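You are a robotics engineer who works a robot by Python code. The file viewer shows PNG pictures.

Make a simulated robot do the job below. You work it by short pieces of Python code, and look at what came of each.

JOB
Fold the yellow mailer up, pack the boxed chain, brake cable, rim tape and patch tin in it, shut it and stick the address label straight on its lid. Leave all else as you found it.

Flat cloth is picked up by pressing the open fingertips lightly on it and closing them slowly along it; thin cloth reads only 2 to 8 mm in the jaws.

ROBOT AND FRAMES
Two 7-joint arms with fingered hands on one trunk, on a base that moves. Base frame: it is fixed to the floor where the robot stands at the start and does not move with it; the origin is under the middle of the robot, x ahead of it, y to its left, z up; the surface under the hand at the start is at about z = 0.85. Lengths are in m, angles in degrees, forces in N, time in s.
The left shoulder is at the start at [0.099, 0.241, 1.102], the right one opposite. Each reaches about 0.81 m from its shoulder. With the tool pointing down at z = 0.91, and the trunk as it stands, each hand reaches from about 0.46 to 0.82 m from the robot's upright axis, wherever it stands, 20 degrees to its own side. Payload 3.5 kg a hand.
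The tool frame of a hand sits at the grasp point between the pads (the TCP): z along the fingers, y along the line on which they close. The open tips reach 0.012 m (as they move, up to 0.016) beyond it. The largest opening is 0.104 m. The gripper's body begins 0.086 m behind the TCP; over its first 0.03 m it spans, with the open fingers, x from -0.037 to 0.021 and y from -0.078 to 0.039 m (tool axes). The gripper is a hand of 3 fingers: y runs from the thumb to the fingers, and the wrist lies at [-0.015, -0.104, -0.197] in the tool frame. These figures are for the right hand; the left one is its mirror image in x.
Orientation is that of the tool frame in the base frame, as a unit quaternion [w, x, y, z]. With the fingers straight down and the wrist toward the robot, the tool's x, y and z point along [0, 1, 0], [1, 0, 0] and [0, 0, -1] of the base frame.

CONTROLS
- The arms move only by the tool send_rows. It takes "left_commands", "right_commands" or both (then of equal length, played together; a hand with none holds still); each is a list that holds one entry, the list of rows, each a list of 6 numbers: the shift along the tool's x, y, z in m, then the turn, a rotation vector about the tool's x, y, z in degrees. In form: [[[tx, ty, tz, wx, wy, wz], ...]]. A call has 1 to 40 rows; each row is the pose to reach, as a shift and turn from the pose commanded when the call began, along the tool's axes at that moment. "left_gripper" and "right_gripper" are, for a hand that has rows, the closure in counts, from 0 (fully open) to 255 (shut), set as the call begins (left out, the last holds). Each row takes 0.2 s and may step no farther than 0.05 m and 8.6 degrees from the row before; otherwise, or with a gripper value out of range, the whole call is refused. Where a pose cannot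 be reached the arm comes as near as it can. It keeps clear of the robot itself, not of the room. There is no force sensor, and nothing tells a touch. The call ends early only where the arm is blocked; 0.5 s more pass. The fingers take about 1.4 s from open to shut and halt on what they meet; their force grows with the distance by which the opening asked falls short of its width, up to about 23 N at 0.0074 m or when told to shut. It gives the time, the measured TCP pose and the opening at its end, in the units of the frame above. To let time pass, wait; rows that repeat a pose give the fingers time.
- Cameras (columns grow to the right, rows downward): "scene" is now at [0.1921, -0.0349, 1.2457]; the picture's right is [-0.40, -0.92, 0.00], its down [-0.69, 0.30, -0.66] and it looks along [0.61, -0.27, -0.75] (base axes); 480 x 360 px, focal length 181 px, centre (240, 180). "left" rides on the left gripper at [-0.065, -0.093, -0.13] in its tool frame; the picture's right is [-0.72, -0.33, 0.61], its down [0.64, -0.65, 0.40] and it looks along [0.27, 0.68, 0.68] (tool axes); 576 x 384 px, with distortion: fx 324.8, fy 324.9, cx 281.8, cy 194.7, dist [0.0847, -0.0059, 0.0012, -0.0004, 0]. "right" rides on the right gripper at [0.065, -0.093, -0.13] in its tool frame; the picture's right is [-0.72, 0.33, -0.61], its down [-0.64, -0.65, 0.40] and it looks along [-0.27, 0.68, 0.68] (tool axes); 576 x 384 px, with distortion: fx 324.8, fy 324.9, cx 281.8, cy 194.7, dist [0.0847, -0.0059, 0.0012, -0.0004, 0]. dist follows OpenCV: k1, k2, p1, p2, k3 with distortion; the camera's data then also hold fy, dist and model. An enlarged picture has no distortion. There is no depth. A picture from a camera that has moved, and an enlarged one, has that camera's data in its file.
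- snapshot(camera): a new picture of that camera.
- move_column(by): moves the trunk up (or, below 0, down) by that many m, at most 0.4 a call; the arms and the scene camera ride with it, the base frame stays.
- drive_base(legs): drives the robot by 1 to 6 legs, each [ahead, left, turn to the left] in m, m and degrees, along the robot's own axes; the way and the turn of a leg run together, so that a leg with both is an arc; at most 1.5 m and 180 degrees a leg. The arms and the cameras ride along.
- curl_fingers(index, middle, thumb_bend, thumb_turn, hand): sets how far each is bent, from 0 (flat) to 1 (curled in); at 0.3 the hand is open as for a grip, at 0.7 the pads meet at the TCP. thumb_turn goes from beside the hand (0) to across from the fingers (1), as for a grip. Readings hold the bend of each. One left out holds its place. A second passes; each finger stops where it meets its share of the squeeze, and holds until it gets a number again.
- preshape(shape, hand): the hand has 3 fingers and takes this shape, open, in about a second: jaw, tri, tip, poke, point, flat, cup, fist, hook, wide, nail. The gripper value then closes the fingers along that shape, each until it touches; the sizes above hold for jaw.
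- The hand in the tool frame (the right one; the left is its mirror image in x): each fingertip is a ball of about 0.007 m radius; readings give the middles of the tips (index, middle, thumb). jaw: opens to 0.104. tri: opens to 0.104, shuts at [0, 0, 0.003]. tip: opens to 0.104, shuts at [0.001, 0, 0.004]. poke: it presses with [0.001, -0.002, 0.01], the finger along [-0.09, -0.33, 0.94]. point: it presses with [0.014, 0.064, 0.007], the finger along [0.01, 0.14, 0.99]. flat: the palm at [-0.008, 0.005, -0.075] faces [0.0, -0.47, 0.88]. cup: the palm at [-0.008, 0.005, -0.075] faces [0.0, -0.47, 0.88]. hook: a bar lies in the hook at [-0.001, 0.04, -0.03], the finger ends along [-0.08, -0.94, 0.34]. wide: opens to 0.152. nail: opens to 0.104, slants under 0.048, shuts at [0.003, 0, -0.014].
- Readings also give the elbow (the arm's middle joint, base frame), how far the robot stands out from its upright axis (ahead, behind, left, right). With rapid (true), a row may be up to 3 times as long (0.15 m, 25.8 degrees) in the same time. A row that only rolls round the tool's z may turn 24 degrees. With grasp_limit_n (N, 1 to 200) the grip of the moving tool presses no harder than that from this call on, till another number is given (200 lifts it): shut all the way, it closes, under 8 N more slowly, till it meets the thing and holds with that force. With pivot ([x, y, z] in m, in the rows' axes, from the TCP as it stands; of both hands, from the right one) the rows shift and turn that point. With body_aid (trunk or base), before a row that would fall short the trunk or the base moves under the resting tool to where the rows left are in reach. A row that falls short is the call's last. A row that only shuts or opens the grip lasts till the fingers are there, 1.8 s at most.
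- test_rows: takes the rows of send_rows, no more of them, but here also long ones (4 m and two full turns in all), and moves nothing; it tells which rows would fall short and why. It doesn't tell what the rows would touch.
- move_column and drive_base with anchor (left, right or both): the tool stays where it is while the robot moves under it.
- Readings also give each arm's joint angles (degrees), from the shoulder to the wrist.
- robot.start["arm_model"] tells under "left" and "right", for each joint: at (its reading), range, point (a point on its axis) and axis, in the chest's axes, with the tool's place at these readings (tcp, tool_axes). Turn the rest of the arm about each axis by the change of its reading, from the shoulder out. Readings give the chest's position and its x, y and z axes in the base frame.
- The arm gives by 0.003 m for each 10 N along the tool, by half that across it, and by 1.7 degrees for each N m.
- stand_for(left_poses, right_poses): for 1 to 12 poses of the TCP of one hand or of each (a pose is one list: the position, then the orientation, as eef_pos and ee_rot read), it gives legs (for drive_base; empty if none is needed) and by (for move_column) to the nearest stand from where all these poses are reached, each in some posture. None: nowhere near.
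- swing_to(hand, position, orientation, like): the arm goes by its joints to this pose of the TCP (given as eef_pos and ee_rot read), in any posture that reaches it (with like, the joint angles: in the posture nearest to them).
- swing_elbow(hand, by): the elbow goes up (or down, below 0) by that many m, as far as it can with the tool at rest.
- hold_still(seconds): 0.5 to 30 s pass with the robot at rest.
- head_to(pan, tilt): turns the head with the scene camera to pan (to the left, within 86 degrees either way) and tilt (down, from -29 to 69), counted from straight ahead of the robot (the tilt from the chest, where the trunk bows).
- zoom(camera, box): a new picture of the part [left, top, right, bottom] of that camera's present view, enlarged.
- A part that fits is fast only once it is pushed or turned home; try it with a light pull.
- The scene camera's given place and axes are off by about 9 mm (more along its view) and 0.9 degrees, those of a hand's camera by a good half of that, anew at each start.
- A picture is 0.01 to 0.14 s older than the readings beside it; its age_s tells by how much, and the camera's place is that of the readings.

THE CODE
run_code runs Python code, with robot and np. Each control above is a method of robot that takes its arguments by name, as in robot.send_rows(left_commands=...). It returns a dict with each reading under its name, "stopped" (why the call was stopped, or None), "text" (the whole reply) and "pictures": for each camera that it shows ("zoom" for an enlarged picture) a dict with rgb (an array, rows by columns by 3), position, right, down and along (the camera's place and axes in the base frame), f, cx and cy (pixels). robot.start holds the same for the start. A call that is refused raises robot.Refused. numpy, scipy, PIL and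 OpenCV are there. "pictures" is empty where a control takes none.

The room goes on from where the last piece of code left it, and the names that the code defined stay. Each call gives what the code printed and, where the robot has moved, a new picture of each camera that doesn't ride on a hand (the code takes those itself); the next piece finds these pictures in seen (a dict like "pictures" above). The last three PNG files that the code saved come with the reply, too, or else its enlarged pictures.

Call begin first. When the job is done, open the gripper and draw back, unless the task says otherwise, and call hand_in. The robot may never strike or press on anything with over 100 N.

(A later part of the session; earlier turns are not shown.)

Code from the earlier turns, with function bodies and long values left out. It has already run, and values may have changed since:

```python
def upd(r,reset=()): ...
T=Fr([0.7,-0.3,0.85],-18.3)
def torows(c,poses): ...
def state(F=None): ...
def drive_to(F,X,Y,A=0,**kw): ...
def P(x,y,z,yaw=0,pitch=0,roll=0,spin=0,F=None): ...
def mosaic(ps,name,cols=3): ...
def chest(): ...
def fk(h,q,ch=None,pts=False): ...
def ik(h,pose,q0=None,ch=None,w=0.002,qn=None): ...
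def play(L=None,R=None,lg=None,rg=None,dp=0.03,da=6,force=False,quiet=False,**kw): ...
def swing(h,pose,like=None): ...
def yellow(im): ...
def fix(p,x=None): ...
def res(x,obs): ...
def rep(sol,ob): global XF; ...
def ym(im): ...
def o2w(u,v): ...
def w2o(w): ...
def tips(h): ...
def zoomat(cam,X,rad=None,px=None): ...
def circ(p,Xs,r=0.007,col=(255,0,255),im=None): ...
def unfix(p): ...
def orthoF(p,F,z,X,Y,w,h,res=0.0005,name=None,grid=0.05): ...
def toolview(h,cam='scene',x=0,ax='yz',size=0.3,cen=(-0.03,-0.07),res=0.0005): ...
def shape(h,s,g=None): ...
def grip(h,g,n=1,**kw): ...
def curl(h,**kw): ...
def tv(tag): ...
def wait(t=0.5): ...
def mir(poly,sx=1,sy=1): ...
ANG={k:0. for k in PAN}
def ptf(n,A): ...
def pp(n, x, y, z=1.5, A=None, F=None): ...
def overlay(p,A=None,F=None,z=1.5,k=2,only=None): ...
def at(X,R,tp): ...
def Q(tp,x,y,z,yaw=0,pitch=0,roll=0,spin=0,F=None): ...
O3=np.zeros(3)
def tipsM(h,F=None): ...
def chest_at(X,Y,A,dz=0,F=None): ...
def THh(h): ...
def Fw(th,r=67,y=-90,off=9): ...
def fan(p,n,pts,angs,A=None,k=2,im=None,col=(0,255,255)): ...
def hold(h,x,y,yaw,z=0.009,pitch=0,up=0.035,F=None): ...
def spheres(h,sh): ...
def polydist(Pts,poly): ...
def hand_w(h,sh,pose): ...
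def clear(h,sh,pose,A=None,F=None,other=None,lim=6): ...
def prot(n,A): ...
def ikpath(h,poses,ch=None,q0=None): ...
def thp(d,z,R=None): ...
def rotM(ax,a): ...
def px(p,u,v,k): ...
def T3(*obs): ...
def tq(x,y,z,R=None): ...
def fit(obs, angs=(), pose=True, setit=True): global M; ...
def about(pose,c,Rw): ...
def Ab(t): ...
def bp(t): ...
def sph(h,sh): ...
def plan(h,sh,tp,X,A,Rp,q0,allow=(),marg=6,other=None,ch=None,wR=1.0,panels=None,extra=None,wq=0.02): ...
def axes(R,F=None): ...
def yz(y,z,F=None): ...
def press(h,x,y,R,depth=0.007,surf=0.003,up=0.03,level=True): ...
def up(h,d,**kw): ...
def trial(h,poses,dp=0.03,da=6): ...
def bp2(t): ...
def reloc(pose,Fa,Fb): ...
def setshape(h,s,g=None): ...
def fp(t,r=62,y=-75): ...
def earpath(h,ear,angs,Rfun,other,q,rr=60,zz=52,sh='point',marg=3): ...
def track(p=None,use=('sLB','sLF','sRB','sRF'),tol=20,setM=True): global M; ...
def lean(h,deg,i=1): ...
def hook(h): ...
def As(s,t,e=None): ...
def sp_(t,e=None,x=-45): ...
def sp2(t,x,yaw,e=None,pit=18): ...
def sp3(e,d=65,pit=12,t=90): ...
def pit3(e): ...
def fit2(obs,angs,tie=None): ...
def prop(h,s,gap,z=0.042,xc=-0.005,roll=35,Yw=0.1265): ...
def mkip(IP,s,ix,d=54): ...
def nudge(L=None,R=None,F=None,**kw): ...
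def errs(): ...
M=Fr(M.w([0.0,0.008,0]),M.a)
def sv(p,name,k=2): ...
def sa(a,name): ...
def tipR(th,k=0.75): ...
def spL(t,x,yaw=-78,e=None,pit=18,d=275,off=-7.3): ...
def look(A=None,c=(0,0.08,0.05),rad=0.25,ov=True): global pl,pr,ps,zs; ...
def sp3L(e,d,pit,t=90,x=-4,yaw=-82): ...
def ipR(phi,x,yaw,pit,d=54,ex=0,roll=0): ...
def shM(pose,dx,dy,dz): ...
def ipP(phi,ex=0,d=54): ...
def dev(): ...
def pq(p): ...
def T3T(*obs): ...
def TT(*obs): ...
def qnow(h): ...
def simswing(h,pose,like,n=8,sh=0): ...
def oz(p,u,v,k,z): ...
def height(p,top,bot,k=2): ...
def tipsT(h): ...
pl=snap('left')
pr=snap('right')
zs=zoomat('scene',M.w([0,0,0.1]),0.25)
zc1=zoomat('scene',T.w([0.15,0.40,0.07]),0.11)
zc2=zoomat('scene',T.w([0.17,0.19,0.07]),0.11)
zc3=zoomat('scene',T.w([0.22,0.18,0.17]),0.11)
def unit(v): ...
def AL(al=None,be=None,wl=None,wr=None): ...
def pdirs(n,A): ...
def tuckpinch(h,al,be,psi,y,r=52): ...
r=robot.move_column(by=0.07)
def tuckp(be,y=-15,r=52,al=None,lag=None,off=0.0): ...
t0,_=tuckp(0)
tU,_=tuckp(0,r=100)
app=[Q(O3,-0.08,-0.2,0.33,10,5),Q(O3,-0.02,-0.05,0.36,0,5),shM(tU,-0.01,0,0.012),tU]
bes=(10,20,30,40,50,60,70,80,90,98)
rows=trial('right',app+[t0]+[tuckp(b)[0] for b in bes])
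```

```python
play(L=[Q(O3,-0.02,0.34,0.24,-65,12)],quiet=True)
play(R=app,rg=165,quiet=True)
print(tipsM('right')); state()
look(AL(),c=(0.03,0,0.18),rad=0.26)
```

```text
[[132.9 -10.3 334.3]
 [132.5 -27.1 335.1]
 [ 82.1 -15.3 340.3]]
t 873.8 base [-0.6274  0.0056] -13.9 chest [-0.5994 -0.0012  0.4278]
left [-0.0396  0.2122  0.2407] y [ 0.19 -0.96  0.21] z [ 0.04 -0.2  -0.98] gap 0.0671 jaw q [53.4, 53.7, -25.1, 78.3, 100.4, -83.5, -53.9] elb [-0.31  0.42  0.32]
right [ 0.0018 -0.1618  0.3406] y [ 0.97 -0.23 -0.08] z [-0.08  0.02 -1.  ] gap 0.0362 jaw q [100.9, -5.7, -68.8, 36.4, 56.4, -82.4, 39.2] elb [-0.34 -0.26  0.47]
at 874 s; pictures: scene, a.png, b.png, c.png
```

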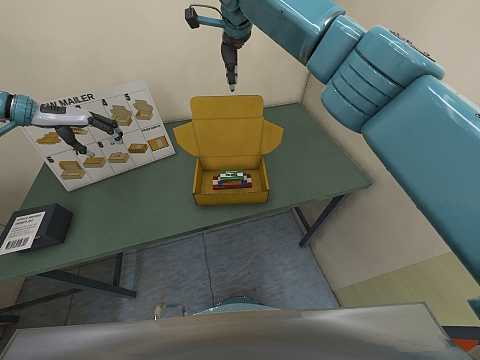

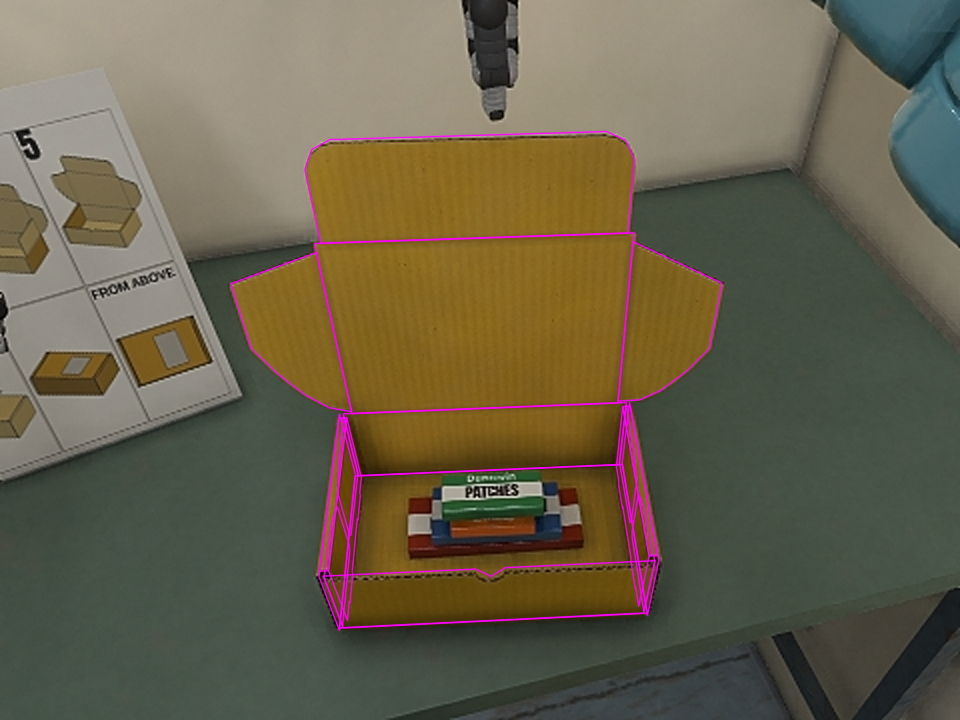

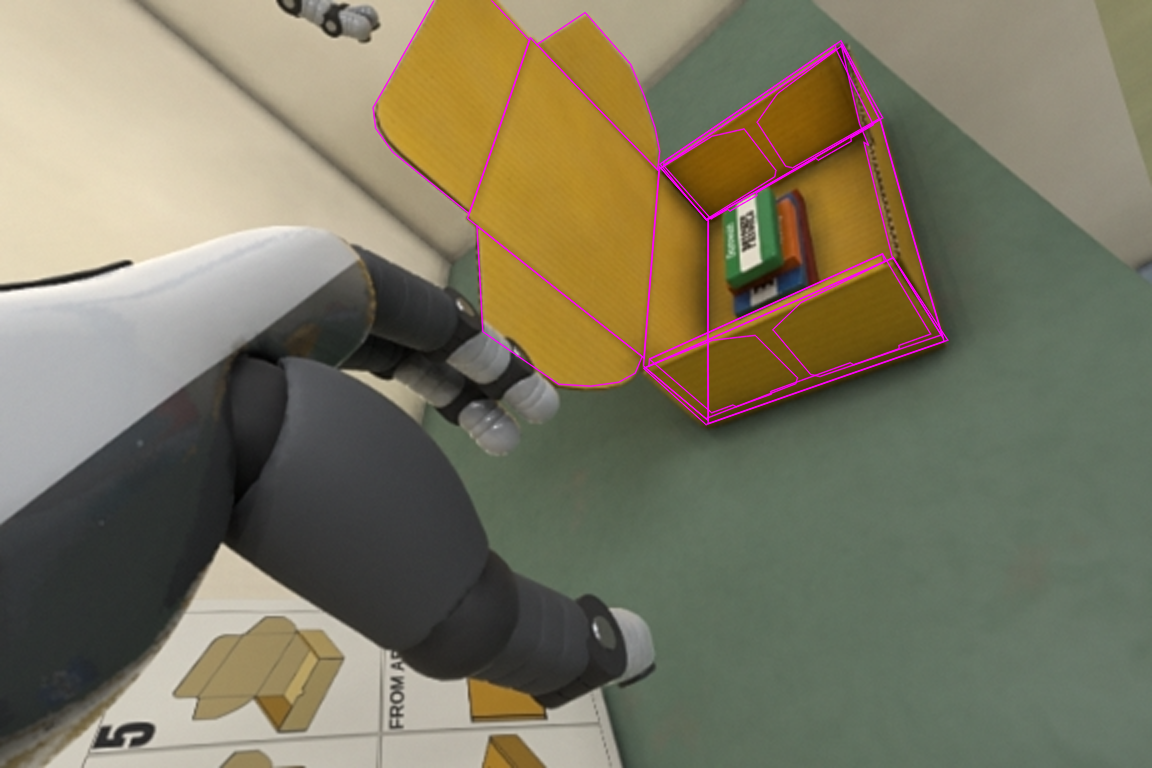

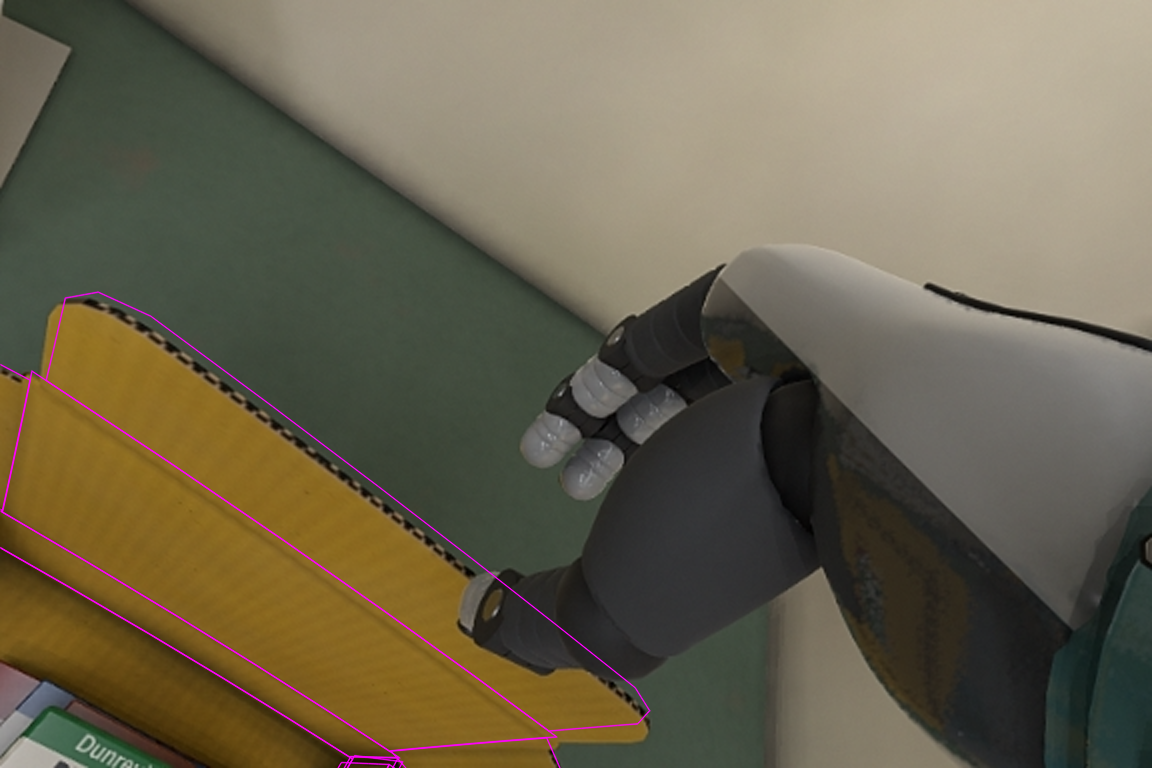

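```python
play(R=[t0],dp=0.012,quiet=True)
grip('right',255,n=2,grasp_limit_n=200)
print(tipsM('right')); dev()
play(R=[tuckp(b)[0] for b in (10,20,30,40)],dp=0.006,da=4,quiet=True)
print(tipsM('right')); dev()
look(tuckp(40)[1],c=(0.03,0,0.18),rad=0.26)
```

```text
[[106.5 -10.9 289. ]
 [107.4 -26.3 290.6]
 [ 95.4 -17.1 292.2]]
left dev mm [-0.5 -2.1  0.6] rot [ 0.1 -0.1  0.2] ft [[-5.7, 39.2, 4.3], [11.0, 39.7, 4.1], [0.3, -41.4, 3.2]]
right dev mm [ 1.4 -1.7  0.5] rot [ 0.  -0.3  0.2] ft [[5.8, 3.0, 3.9], [-9.6, 3.7, 2.2], [-0.3, -8.3, 1.6]]
[[ 83.   -7.7 291.2]
 [ 83.2 -24.  292.1]
 [ 71.7 -14.3 287.9]]
left dev mm [-1.3 -0.8  0.2] rot [ 0.2 -0.2  0.3] ft [[-5.7, 39.2, 4.3], [11.0, 39.7, 4.1], [0.3, -41.4, 3.2]]
right dev mm [0.5 0.4 9.3] rot [ 0.4 -0.8 -0.1] ft [[6.9, 5.0, 4.3], [-9.4, 5.6, 3.5], [0.3, -6.6, 2.4]]
at 880 s; pictures: scene, a.png, b.png, c.png
```

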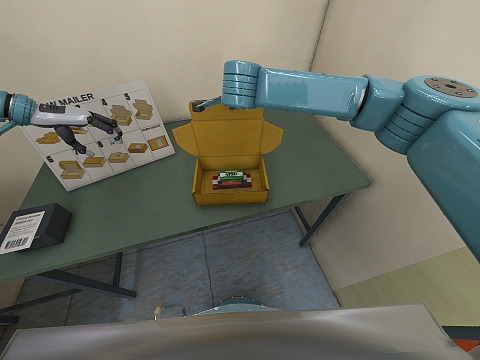

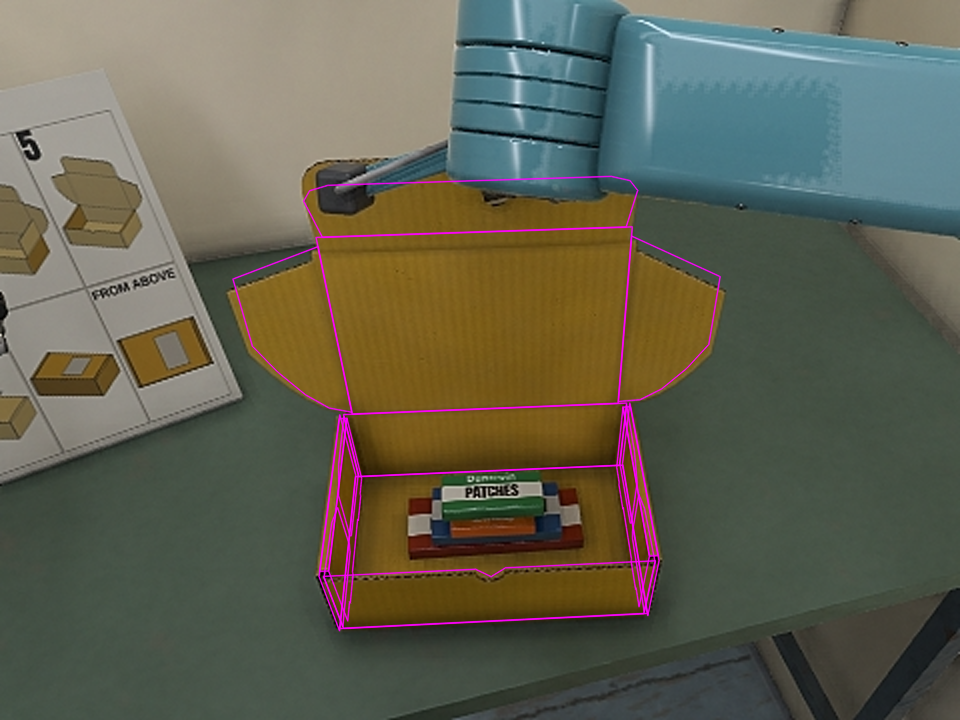

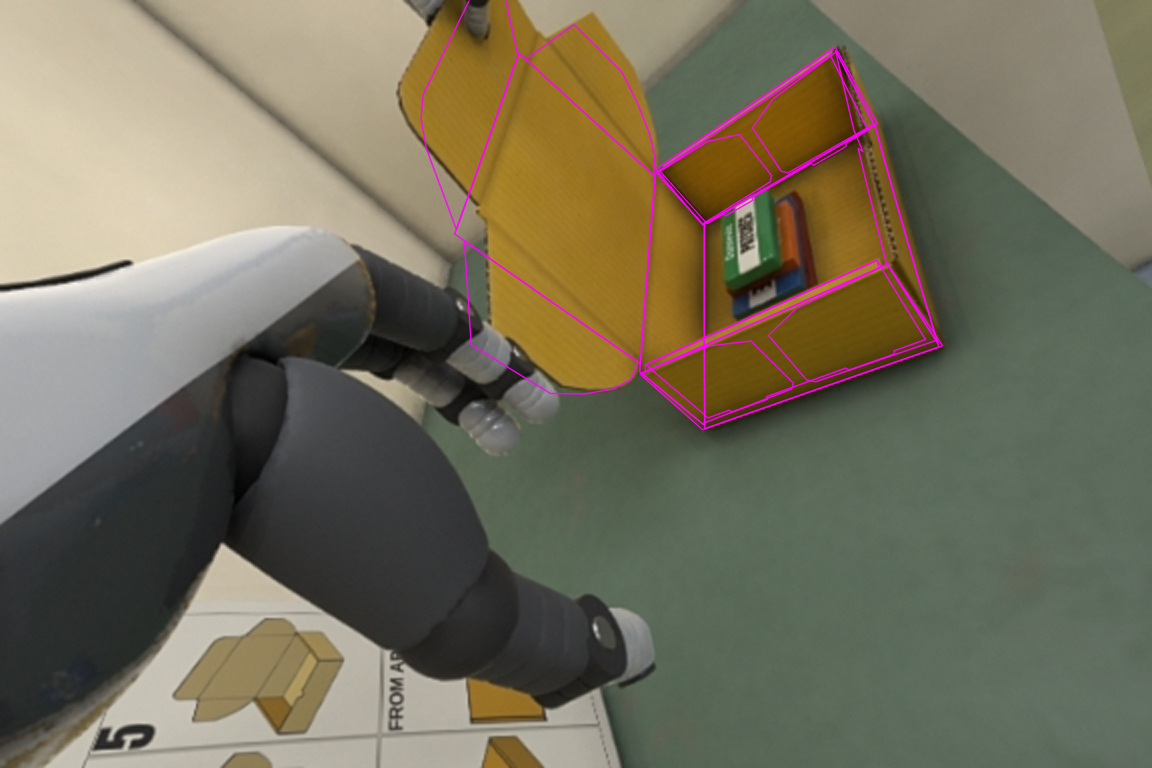

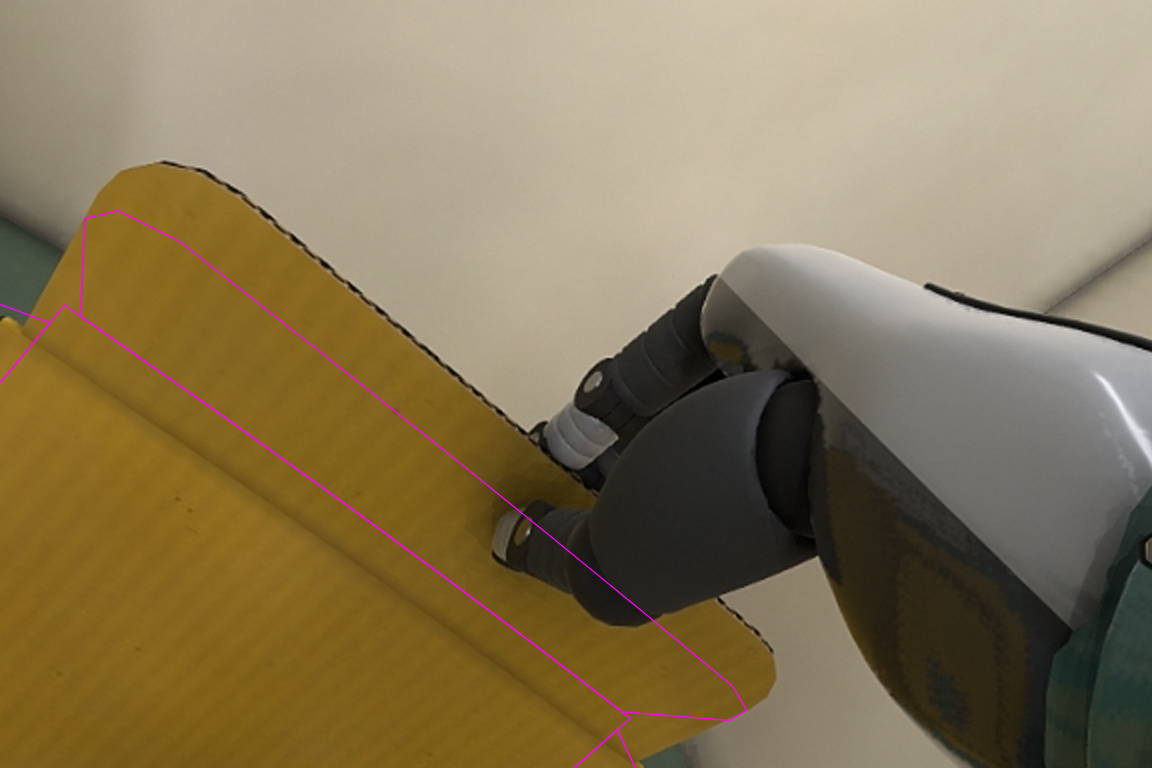

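```python
def absfromtip(h='right'):
    # lid and tuck angles from the pinch point, for a pinch r mm from the crease
    t=tipsM(h); c=(t[2]+(t[0]+t[1])/2)/2; return c
ANG.update({'lid':2,'tuck':17})
fit([(pl,478,208,2,'lid',317,114.5),(pl,595,13,2,'wR',286,-182.5),(pr,5,318,2,'lid',317,114.5),(zs,228,294,2,'wL',286,182.5),(zs,725,293,2,'wR',286,-182.5),(pr,161,161,2,'tuck',389,90),(zs,330,160,2,'tuck',389,90),(pl,398,92,2,'tuck',383,103)],angs=('lid','tuck'),pose=False)
print(180-ANG['B']-ANG['lid'],ANG['tuck'],absfromtip())
A=dict(ANG); c=M.w(absfromtip()/1000); o=pp('tuck',317,0,1.5,A); rr,yy,nn=pdirs('tuck',A); print('r',(c-o)@rr,'n',(c-o)@nn)
```

```text
dpose [0. 0. 0.] {'lid': -0.1, 'tuck': 14.1} res [ 4.1  1.3  4.3  2.7  2.4 31.   3.   7.8]
92.17943086288894 14.087675710256839 [ 77.4   -15.075 289.775]
r 0.053879756824413955 n 0.0013541626488436898
at 880 s; pictures: none, as the robot has not moved
```

```python
def tp2(b,ex=0.006): 
    p,A=tuckp(b,r=53,lag=max(10,18*b/98)); return shM(p,0,0,-ex)
play(R=[tp2(b) for b in (42,50,60,68)],dp=0.004,da=3,quiet=True)
print(absfromtip()); dev()
look(tuckp(66)[1],c=(0.03,0,0.18),rad=0.26)
```

```text
[ 63.675 -15.425 265.7  ]
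left dev mm [-1.3 -0.7  0.6] rot [ 0.2 -0.2  0.3] ft [[-5.7, 39.2, 4.3], [11.0, 39.7, 4.1], [0.3, -41.4, 3.2]]
right dev mm [-0.9  0.4  8.3] rot [ 0.4 -1.  -0.2] ft [[6.3, 5.1, 4.6], [-10.1, 5.1, 2.1], [0.3, -6.6, 2.4]]
at 882 s; pictures: scene, a.png, b.png, c.png
```

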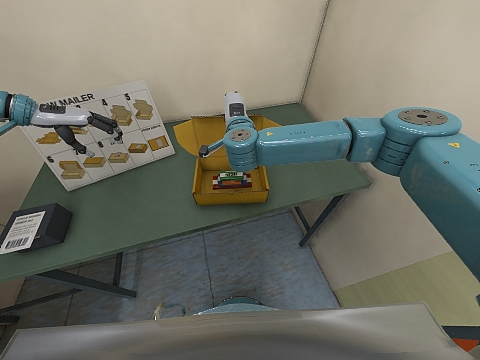

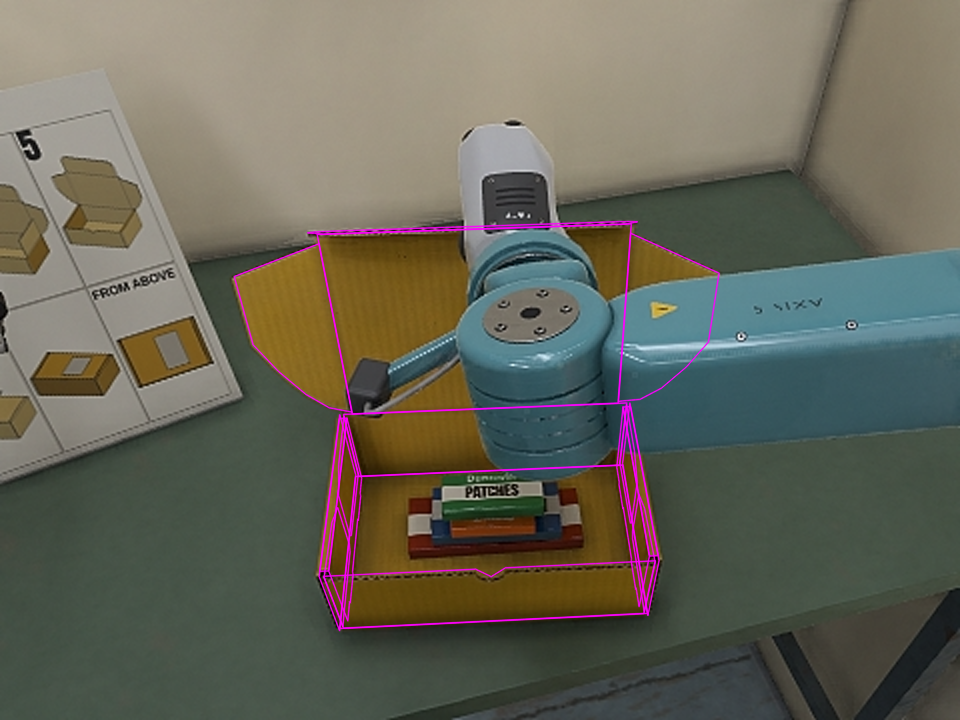

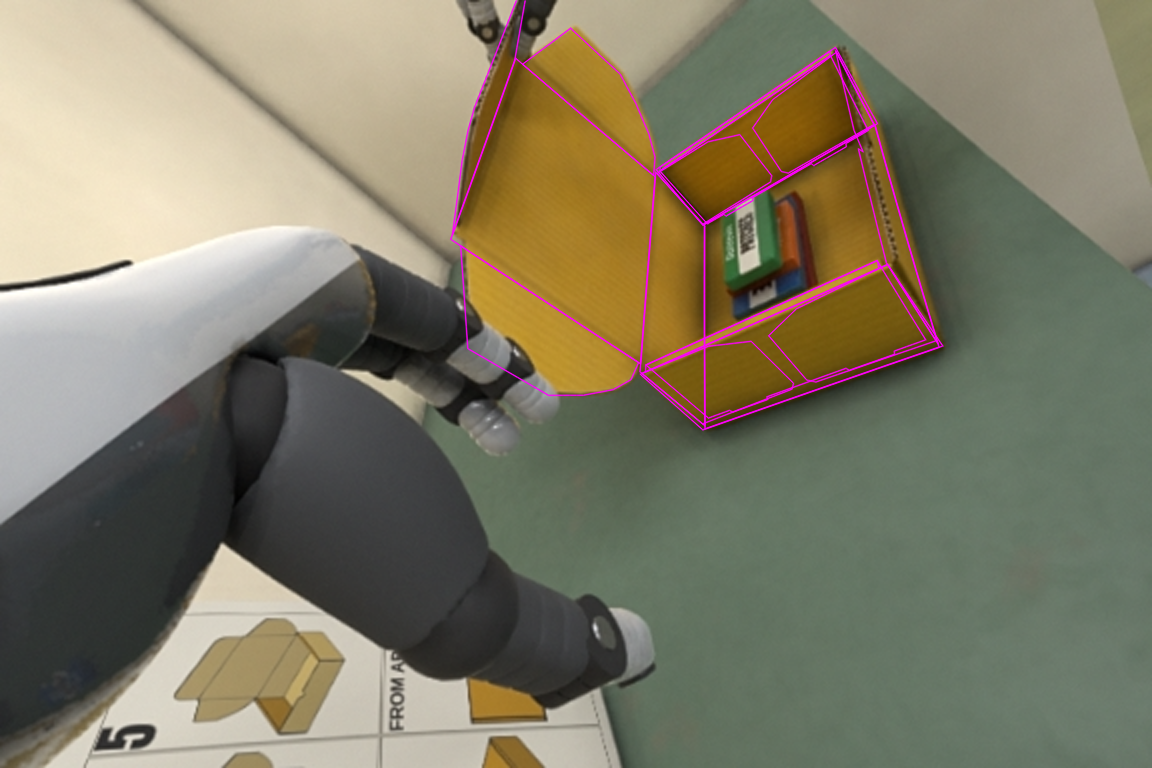

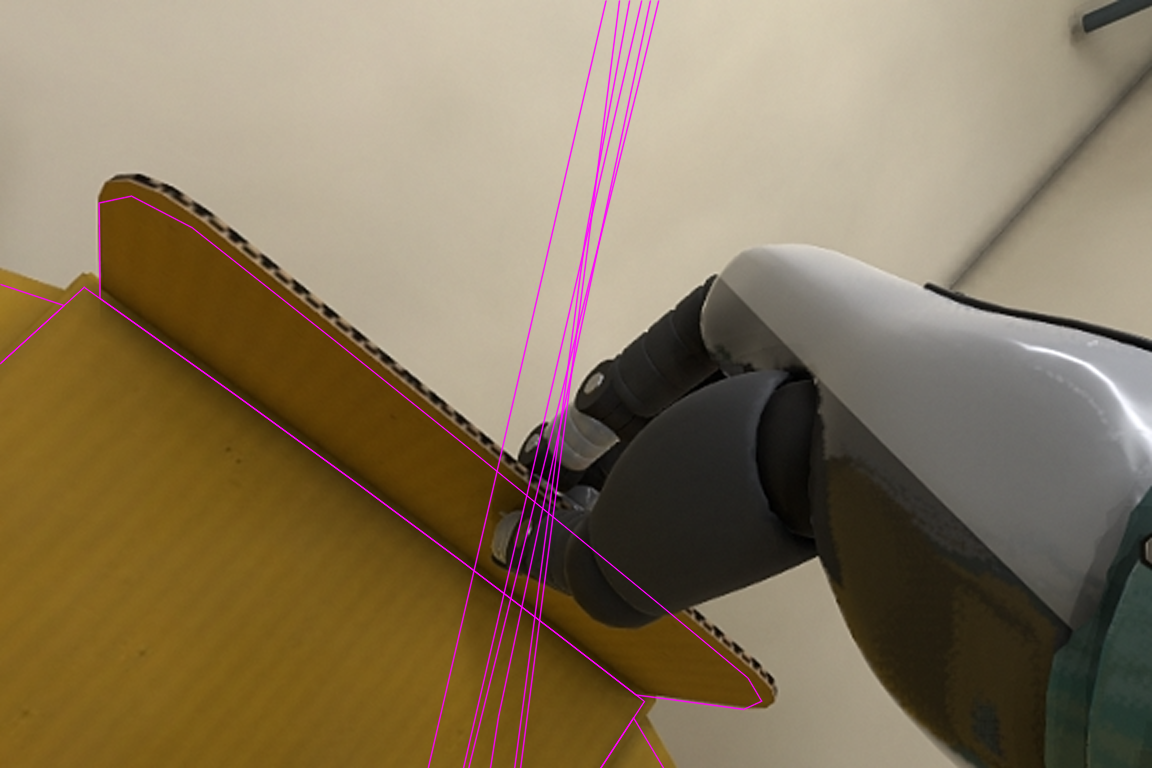

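```python
play(R=[tp2(b,0.005) for b in (76,84,92,98)],dp=0.004,da=3,quiet=True)
print(absfromtip()); dev(); state()
look(tuckp(97)[1],c=(0.03,0,0.18),rad=0.26)
```

```text
[ 61.95  -16.325 239.425]
left dev mm [-1.  -1.   0.5] rot [ 0.2 -0.2  0.3] ft [[-5.7, 39.2, 4.3], [11.0, 39.7, 4.1], [0.3, -41.4, 3.2]]
right dev mm [-0.9  0.8  7.2] rot [ 0.1 -1.1  0.3] ft [[5.1, 5.1, 4.4], [-11.6, 6.5, 4.4], [-1.1, -7.5, 2.1]]
t 884.4 base [-0.6274  0.0056] -13.9 chest [-0.5997 -0.0008  0.4277]
left [-0.0401  0.2133  0.2405] y [ 0.2  -0.96  0.21] z [ 0.05 -0.2  -0.98] gap 0.0671 jaw q [53.4, 53.7, -25.1, 78.2, 100.3, -83.5, -53.9] elb [-0.31  0.42  0.32]
right [-0.0456 -0.1488  0.2414] y [ 0.35 -0.08  0.93] z [ 0.91 -0.22 -0.36] gap 0.0002 jaw q [77.6, 12.0, -110.5, 90.6, -35.0, -91.8, 113.4] elb [-0.37 -0.34  0.33]
at 884 s; pictures: scene, a.png, b.png, c.png
```

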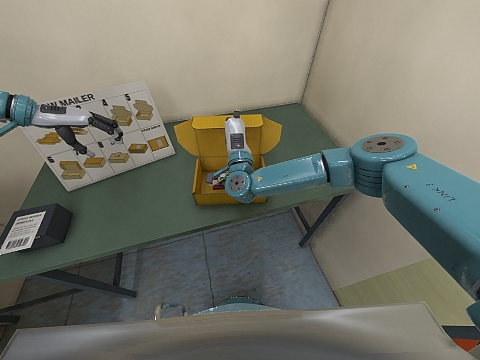

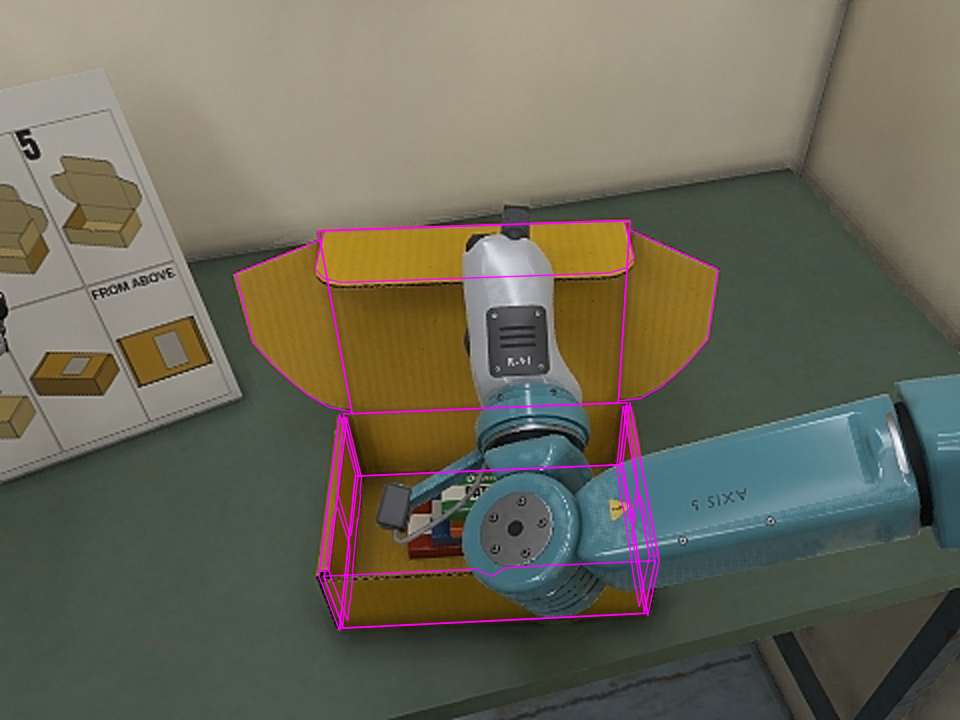

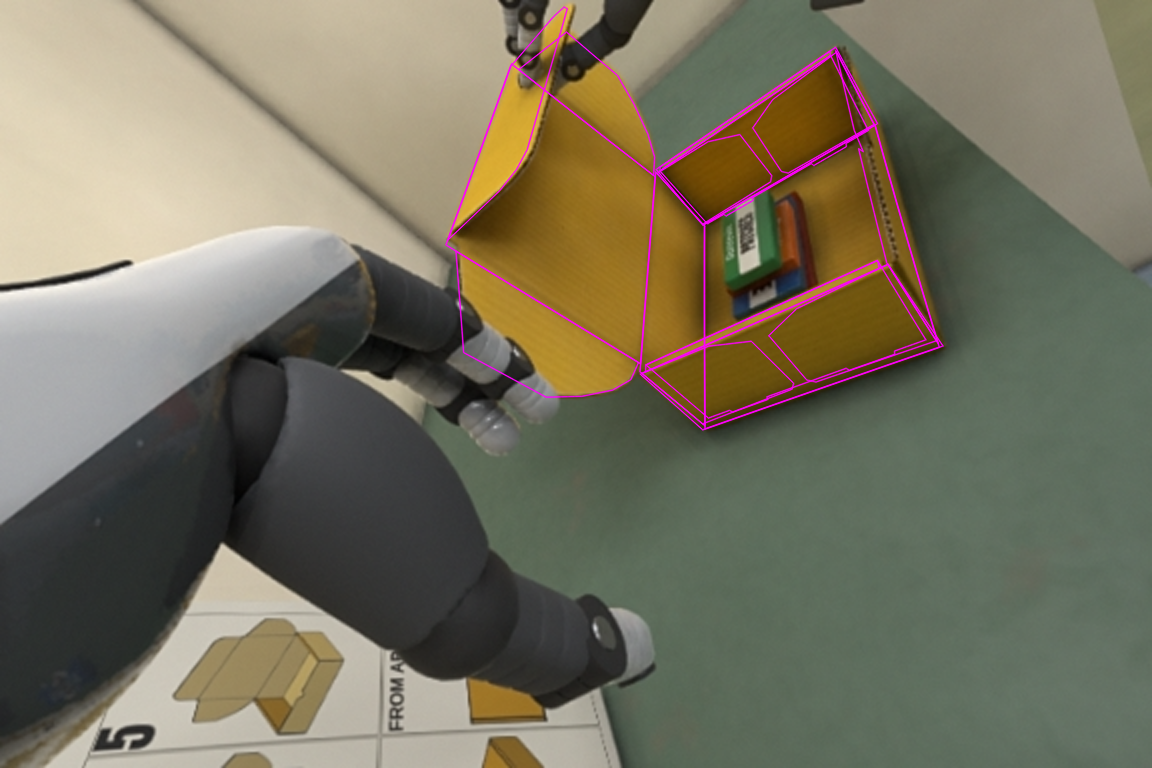

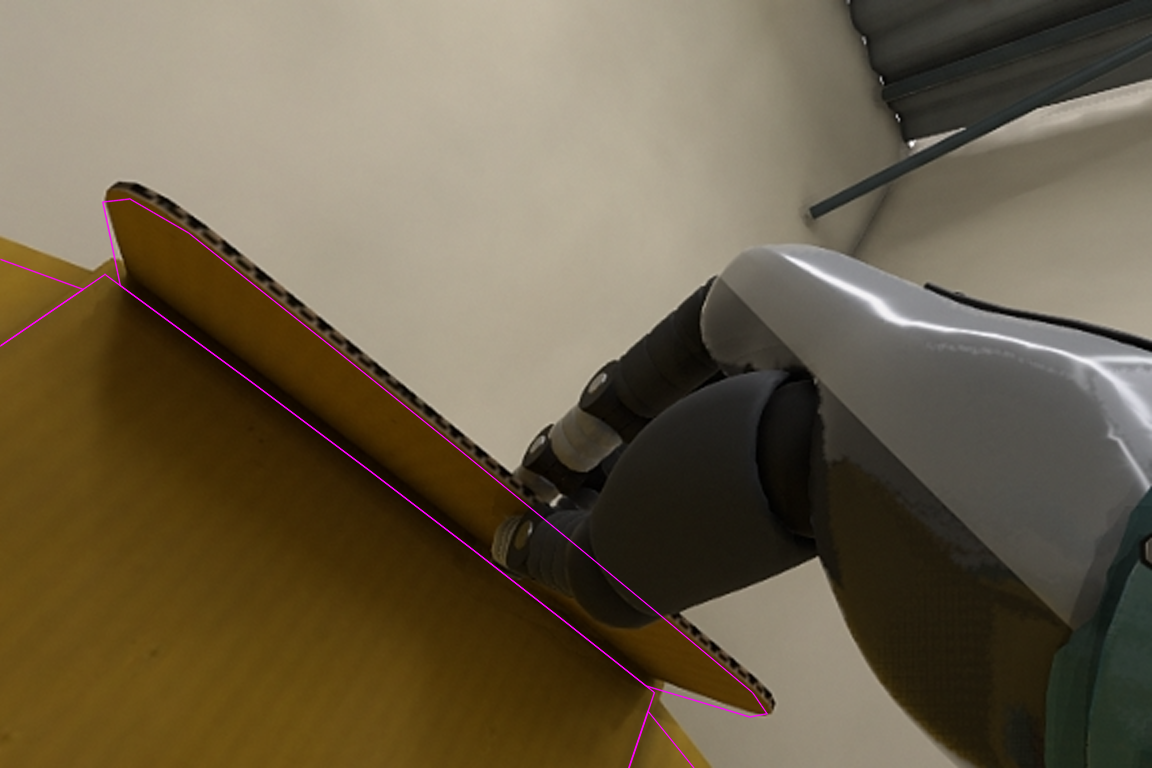

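```python
back=[tuckp(88,r=53,al=100,lag=15)[0],tuckp(75,r=53,al=97,lag=12)[0],tuckp(62,r=53,al=94.5,lag=8)[0]]
play(R=back,dp=0.006,da=4,quiet=True); dev()
grip('right',165,n=2)
play(R=[tuckp(62,r=100,al=94.5,lag=8)[0]],dp=0.015,quiet=True)
play(R=[Q(O3,-0.04,-0.12,0.32,10,35),Q(O3,-0.04,-0.28,0.28,45,25)],quiet=True)
state()
look(AL(94,58),c=(0.03,0,0.16),rad=0.24)
```

```text
left dev mm [-0.8 -0.9  0.1] rot [ 0.2 -0.2  0.3] ft [[-5.7, 39.2, 4.3], [11.0, 39.7, 4.1], [0.3, -41.4, 3.2]]
right dev mm [0.9 0.5 1.4] rot [ 0.2 -0.4 -0.1] ft [[7.4, 4.7, 4.1], [-12.0, 4.9, 3.0], [-0.5, -7.9, 2.2]]
t 892.0 base [-0.6275  0.0056] -13.9 chest [-0.6002 -0.0036  0.4276]
left [-0.0402  0.2138  0.2402] y [ 0.2  -0.96  0.21] z [ 0.05 -0.2  -0.98] gap 0.0671 jaw q [53.6, 53.8, -25.2, 78.3, 100.4, -83.4, -53.8] elb [-0.31  0.42  0.32]
right [-0.2042 -0.3848  0.2802] y [0.77 0.47 0.43] z [ 0.37  0.22 -0.9 ] gap 0.0378 jaw q [100.8, 79.1, -99.2, 109.8, 117.4, -27.9, -31.5] elb [-0.63 -0.54  0.43]
at 892 s; pictures: scene, a.png, b.png, c.png
```

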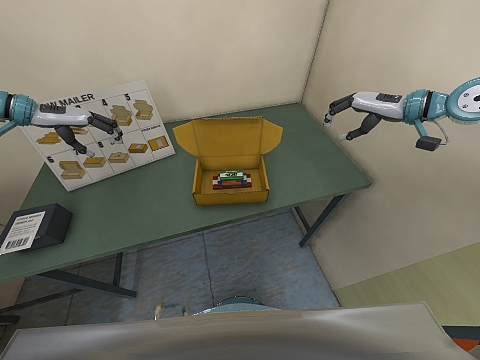

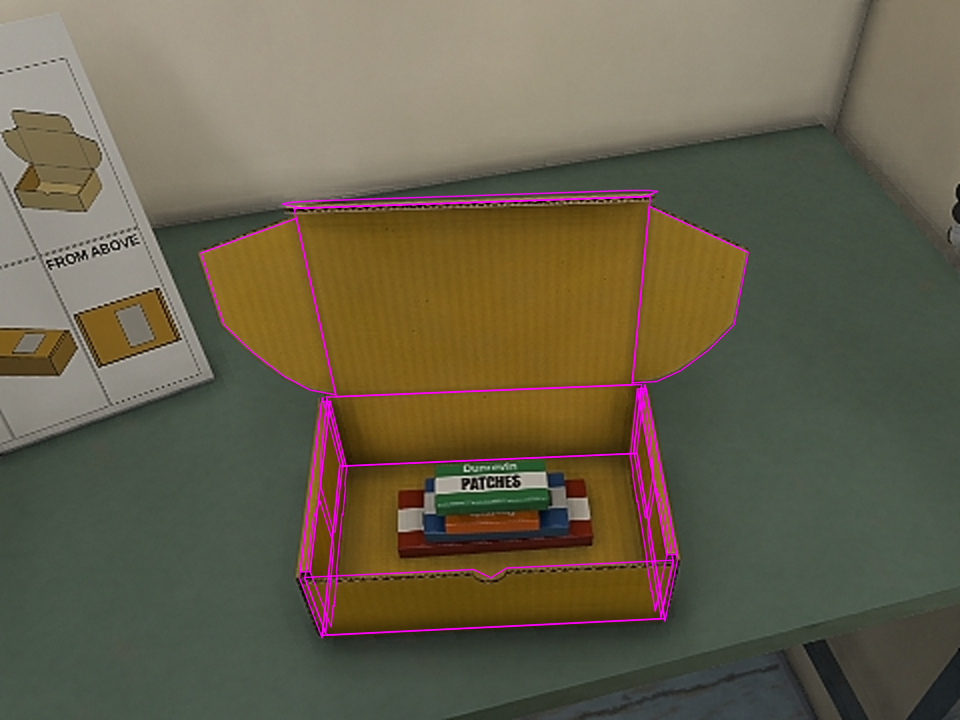

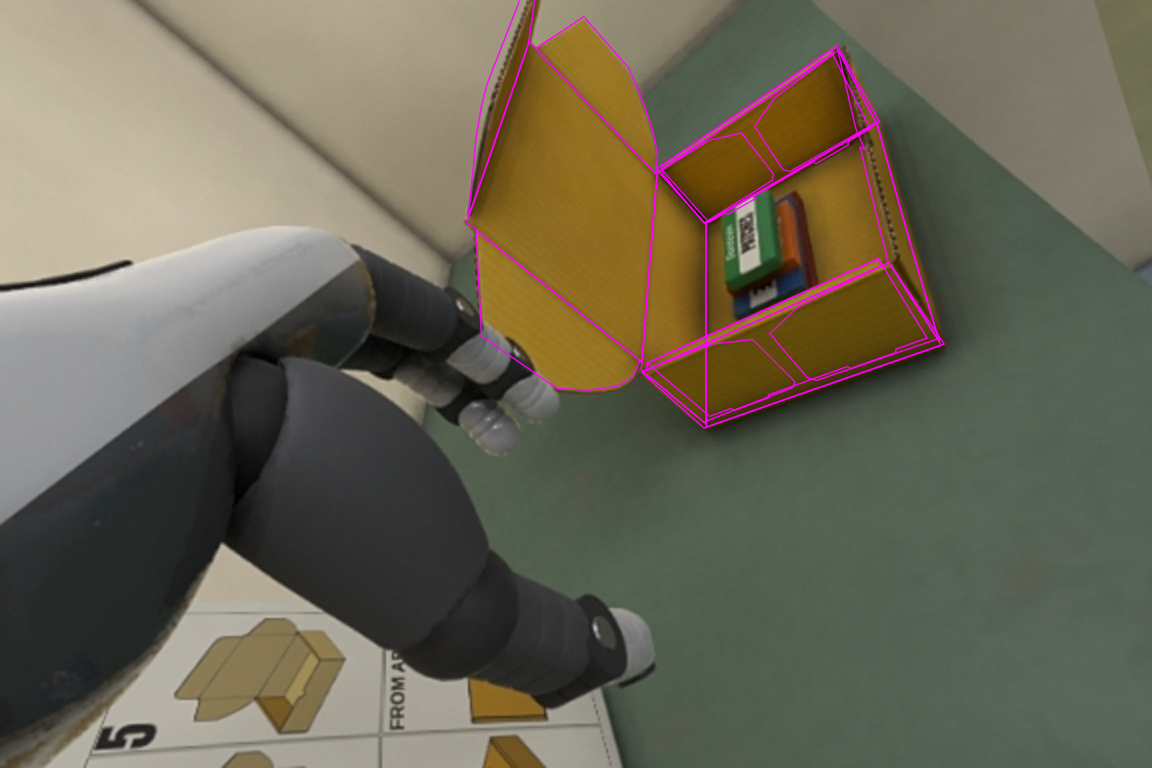

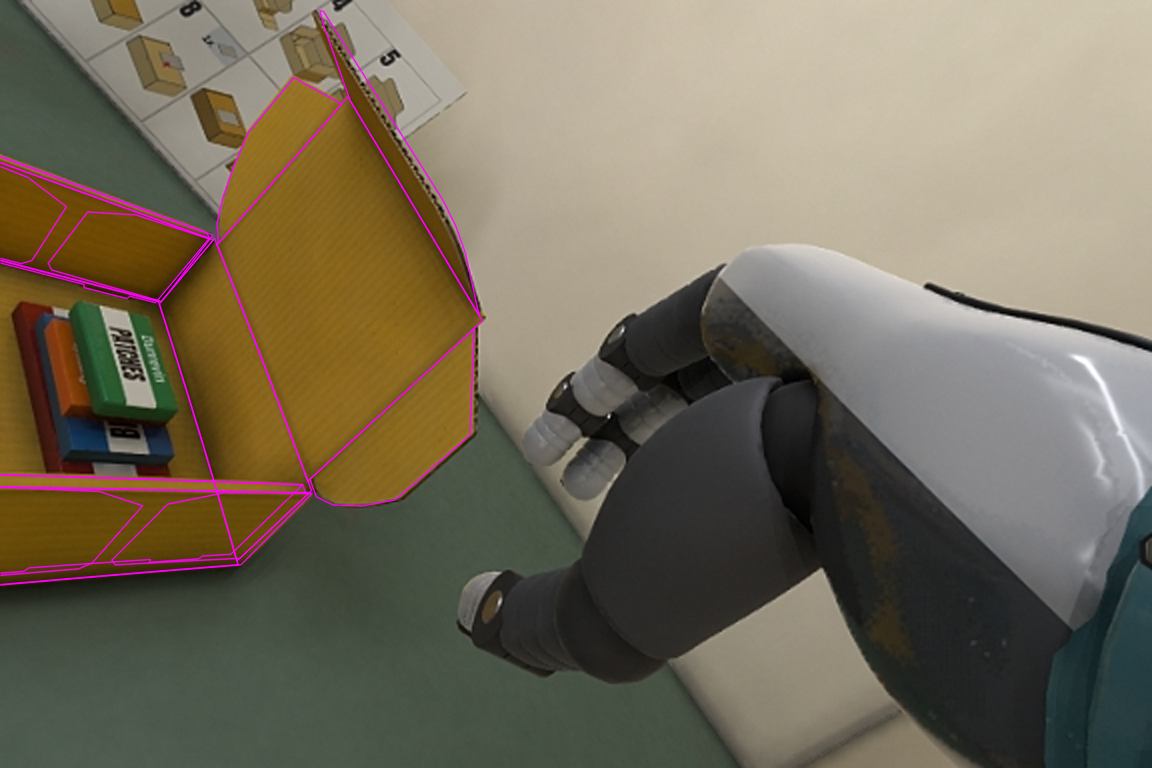

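```python
ANG.update({'tuck':63,'lid':180-ANG['B']-94.3})
TT120=np.array([0,-0.035,0.003]); 
def FF(h): return np.array([-0.0025 if h=='right' else 0.0025,0.035,0.004])
def wingR(h,al,phi,chi):
    uu,yy,nn=pdirs('lid',AL(al)); s=1 if h=='right' else -1
    ph,ch_=np.radians(phi),np.radians(chi)
    Y=s*np.sin(ph)*yy-np.cos(ph)*nn; Z0=s*np.cos(ph)*yy+np.sin(ph)*nn
    Z=np.cos(ch_)*Z0-np.sin(ch_)*uu; return np.c_[np.cross(Y,Z),Y,Z]
def wingp(h,al,th,phi=27,chi=20,u=105,v=55,ex=0):
    A=AL(al,None,th if h=='left' else None,th if h=='right' else None)
    n='wR' if h=='right' else 'wL'; s=-1 if h=='right' else 1
    return at(pp(n,159+u,s*(114.5+v),-7.5+ex,A),wingR(h,al,phi,chi),TT120),A
def lidp(h,al,phi,chi=20,u=105,y=88,ex=0):
    A=AL(al,None,90,90); s=-1 if h=='right' else 1
    return at(pp('lid',159+u,s*y,-7.5+ex,A),wingR(h,al,phi,chi),FF(h)),A
def lidcoord(X,al):
    A=AL(al); o=pp('lid',159,0,0,A); uu,yy,nn=pdirs('lid',A); d=X-o; return np.round(np.array([d@uu,d@yy,d@nn])*1000,1)
p,A=wingp('right',94,95); print(lidcoord(p[0]+p[1]@FF('right'),94),lidcoord(p[0]+p[1]@TT120,94))
for h in ('right','left'):
  for chi in (0,20,40):
    q=qnow(h); s=f'{h} chi={chi}'
    seqw=[('w',94,0),('w',94,45),('w',94,95),('w',65,95),('w',40,95),('l',38,50),('l',10,65)]
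    for k,al,x in seqw:
        p,A=(wingp(h,al,x,chi=chi) if k=='w' else lidp(h,al,x,chi=chi))
        q,ep,er,mg=ik(h,p,q)
        c=clear(h,120,p,A,lim=8)
        s+=f'\n    {k}{al},{x} e={ep*1000:.0f} m={mg:.0f} {np.round(q).astype(int).tolist()} elb={np.round(T.l(fk(h,q,pts=True)[2][3]),2).tolist()} {[x for x in c if x[1][-1]!="3"][:2]}'
    print(s)
```

```text
[102.3 -86.8  -5.3] [ 105.  -118.7   57.1]
right chi=0
    w94,0 e=47 m=10 [66, 13, -16, 12, 109, -75, -12] elb=[-0.39, -0.37, 0.31] [(6.5, 'thumb2', 'wR')]
    w94,45 e=29 m=10 [65, 12, -5, 12, 98, -82, -13] elb=[-0.39, -0.37, 0.3] []
    w94,95 e=16 m=10 [64, 8, -2, 12, 95, -83, -14] elb=[-0.38, -0.35, 0.3] [(0.9, 'index2', 'lid'), (6.5, 'index2', 'wR')]
    w65,95 e=4 m=12 [59, 9, -4, 14, 103, -89, -45] elb=[-0.4, -0.35, 0.28] [(0.9, 'index2', 'lid'), (6.5, 'index2', 'wR')]
    w40,95 e=2 m=14 [55, 9, -7, 16, 108, -93, -73] elb=[-0.41, -0.34, 0.26] [(0.9, 'index2', 'lid'), (6.5, 'index2', 'wR')]
    l38,50 e=9 m=11 [66, 11, -28, 13, 107, -96, -71] elb=[-0.38, -0.35, 0.31] []
    l10,65 e=0 m=34 [56, 23, -44, 50, 109, -81, -78] elb=[-0.43, -0.39, 0.26] []
right chi=20
    w94,0 e=37 m=10 [72, 14, -26, 12, 102, -73, -18] elb=[-0.38, -0.37, 0.34] [(5.7, 'thumb2', 'wR')]
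    w94,45 e=18 m=10 [71, 13, -17, 12, 94, -80, -19] elb=[-0.38, -0.37, 0.33] []
    w94,95 e=5 m=12 [70, 9, -17, 14, 94, -80, -18] elb=[-0.37, -0.35, 0.33] [(-0.6, 'index2', 'lid'), (6.3, 'index2', 'wR')]
    w65,95 e=0 m=40 [44, 17, -16, 58, 102, -70, -29] elb=[-0.46, -0.37, 0.22] [(-0.6, 'index2', 'lid'), (6.3, 'index2', 'wR')]
    w40,95 e=0 m=38 [31, 15, -8, 66, 105, -69, -59] elb=[-0.5, -0.35, 0.18] [(-0.6, 'index2', 'lid'), (6.3, 'index2', 'wR')]
    l38,50 e=0 m=39 [48, 23, -29, 59, 106, -76, -59] elb=[-0.45, -0.4, 0.24] [(5.4, 'index2', 'lid')]
    l10,65 e=0 m=51 [39, 29, -32, 79, 95, -64, -75] elb=[-0.5, -0.41, 0.22] [(7.4, 'index2', 'lid')]
right chi=40
    w94,0 e=24 m=10 [78, 13, -43, 12, 102, -70, -23] elb=[-0.37, -0.36, 0.36] [(3.8, 'thumb2', 'wR')]
    w94,45 e=5 m=12 [76, 12, -29, 14, 90, -77, -22] elb=[-0.37, -0.36, 0.36] []
    w94,95 e=0 m=37 [67, 17, -39, 39, 97, -72, -7] elb=[-0.39, -0.38, 0.31] [(-2.5, 'index2', 'lid'), (5.0, 'index1', 'lid')]
    w65,95 e=0 m=49 [39, 26, -25, 82, 87, -55, -15] elb=[-0.49, -0.4, 0.21] [(-2.5, 'index2', 'lid'), (5.0, 'index1', 'lid')]
    w40,95 e=0 m=43 [20, 20, -12, 90, 91, -48, -51] elb=[-0.56, -0.36, 0.16] [(-2.5, 'index2', 'lid'), (5.0, 'index1', 'lid')]
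    l38,50 e=0 m=51 [36, 28, -25, 85, 90, -59, -51] elb=[-0.51, -0.41, 0.21] [(1.4, 'index2', 'lid')]
    l10,65 e=0 m=48 [25, 30, -26, 96, 82, -48, -78] elb=[-0.56, -0.41, 0.19] [(2.6, 'index2', 'lid')]
left chi=0
    w94,0 e=47 m=10 [66, 14, -10, 12, 103, -76, -12] elb=[-0.24, 0.22, 0.31] [(6.5, 'thumb2', 'wL')]
    w94,45 e=29 m=10 [65, 13, -3, 12, 97, -83, -13] elb=[-0.25, 0.22, 0.3] []
    w94,95 e=17 m=10 [64, 9, -2, 12, 96, -83, -14] elb=[-0.25, 0.21, 0.3] [(0.9, 'index2', 'lid'), (6.5, 'index2', 'wL')]
    w65,95 e=4 m=12 [59, 10, -4, 14, 103, -90, -45] elb=[-0.26, 0.21, 0.28] [(0.9, 'index2', 'lid'), (6.5, 'index2', 'wL')]
    w40,95 e=3 m=14 [55, 10, -7, 16, 109, -94, -73] elb=[-0.27, 0.21, 0.26] [(0.9, 'index2', 'lid'), (6.5, 'index2', 'wL')]
    l38,50 e=9 m=11 [66, 12, -28, 13, 107, -97, -71] elb=[-0.25, 0.21, 0.31] []
    l10,65 e=0 m=33 [56, 24, -44, 49, 109, -82, -79] elb=[-0.27, 0.27, 0.27] []
left chi=20
    w94,0 e=37 m=10 [72, 14, -23, 12, 100, -74, -19] elb=[-0.23, 0.22, 0.34] [(5.7, 'thumb2', 'wL')]
    w94,45 e=19 m=10 [71, 14, -17, 12, 94, -80, -19] elb=[-0.24, 0.22, 0.33] []
    w94,95 e=6 m=12 [70, 10, -17, 14, 94, -81, -18] elb=[-0.24, 0.2, 0.33] [(-0.6, 'index2', 'lid'), (6.3, 'index2', 'wL')]
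    w65,95 e=0 m=41 [43, 18, -15, 58, 102, -71, -30] elb=[-0.31, 0.26, 0.22] [(-0.6, 'index2', 'lid'), (6.3, 'index2', 'wL')]
    w40,95 e=0 m=39 [31, 16, -7, 66, 105, -70, -59] elb=[-0.35, 0.26, 0.18] [(-0.6, 'index2', 'lid'), (6.3, 'index2', 'wL')]
    l38,50 e=0 m=38 [48, 24, -28, 58, 106, -77, -59] elb=[-0.29, 0.28, 0.24] [(5.4, 'index2', 'lid')]
    l10,65 e=0 m=50 [39, 30, -31, 79, 96, -65, -76] elb=[-0.32, 0.32, 0.22] [(7.4, 'index2', 'lid')]
left chi=40
    w94,0 e=24 m=10 [78, 13, -36, 12, 96, -71, -23] elb=[-0.23, 0.21, 0.36] [(3.8, 'thumb2', 'wL')]
    w94,45 e=5 m=12 [76, 13, -29, 14, 90, -77, -23] elb=[-0.23, 0.21, 0.36] []
    w94,95 e=0 m=37 [67, 18, -38, 39, 97, -72, -8] elb=[-0.24, 0.24, 0.31] [(-2.5, 'index2', 'lid'), (5.0, 'index1', 'lid')]
    w65,95 e=0 m=50 [39, 27, -23, 81, 87, -56, -16] elb=[-0.32, 0.3, 0.21] [(-2.5, 'index2', 'lid'), (5.0, 'index1', 'lid')]
    w40,95 e=0 m=43 [20, 20, -11, 90, 92, -49, -52] elb=[-0.4, 0.3, 0.16] [(-2.5, 'index2', 'lid'), (5.0, 'index1', 'lid')]
    l38,50 e=0 m=52 [35, 29, -24, 85, 91, -60, -52] elb=[-0.34, 0.32, 0.21] [(1.4, 'index2', 'lid')]
    l10,65 e=0 m=48 [24, 31, -24, 96, 83, -49, -79] elb=[-0.38, 0.34, 0.18] [(2.6, 'index2', 'lid')]
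at 892 s; pictures: none, as the robot has not moved
```

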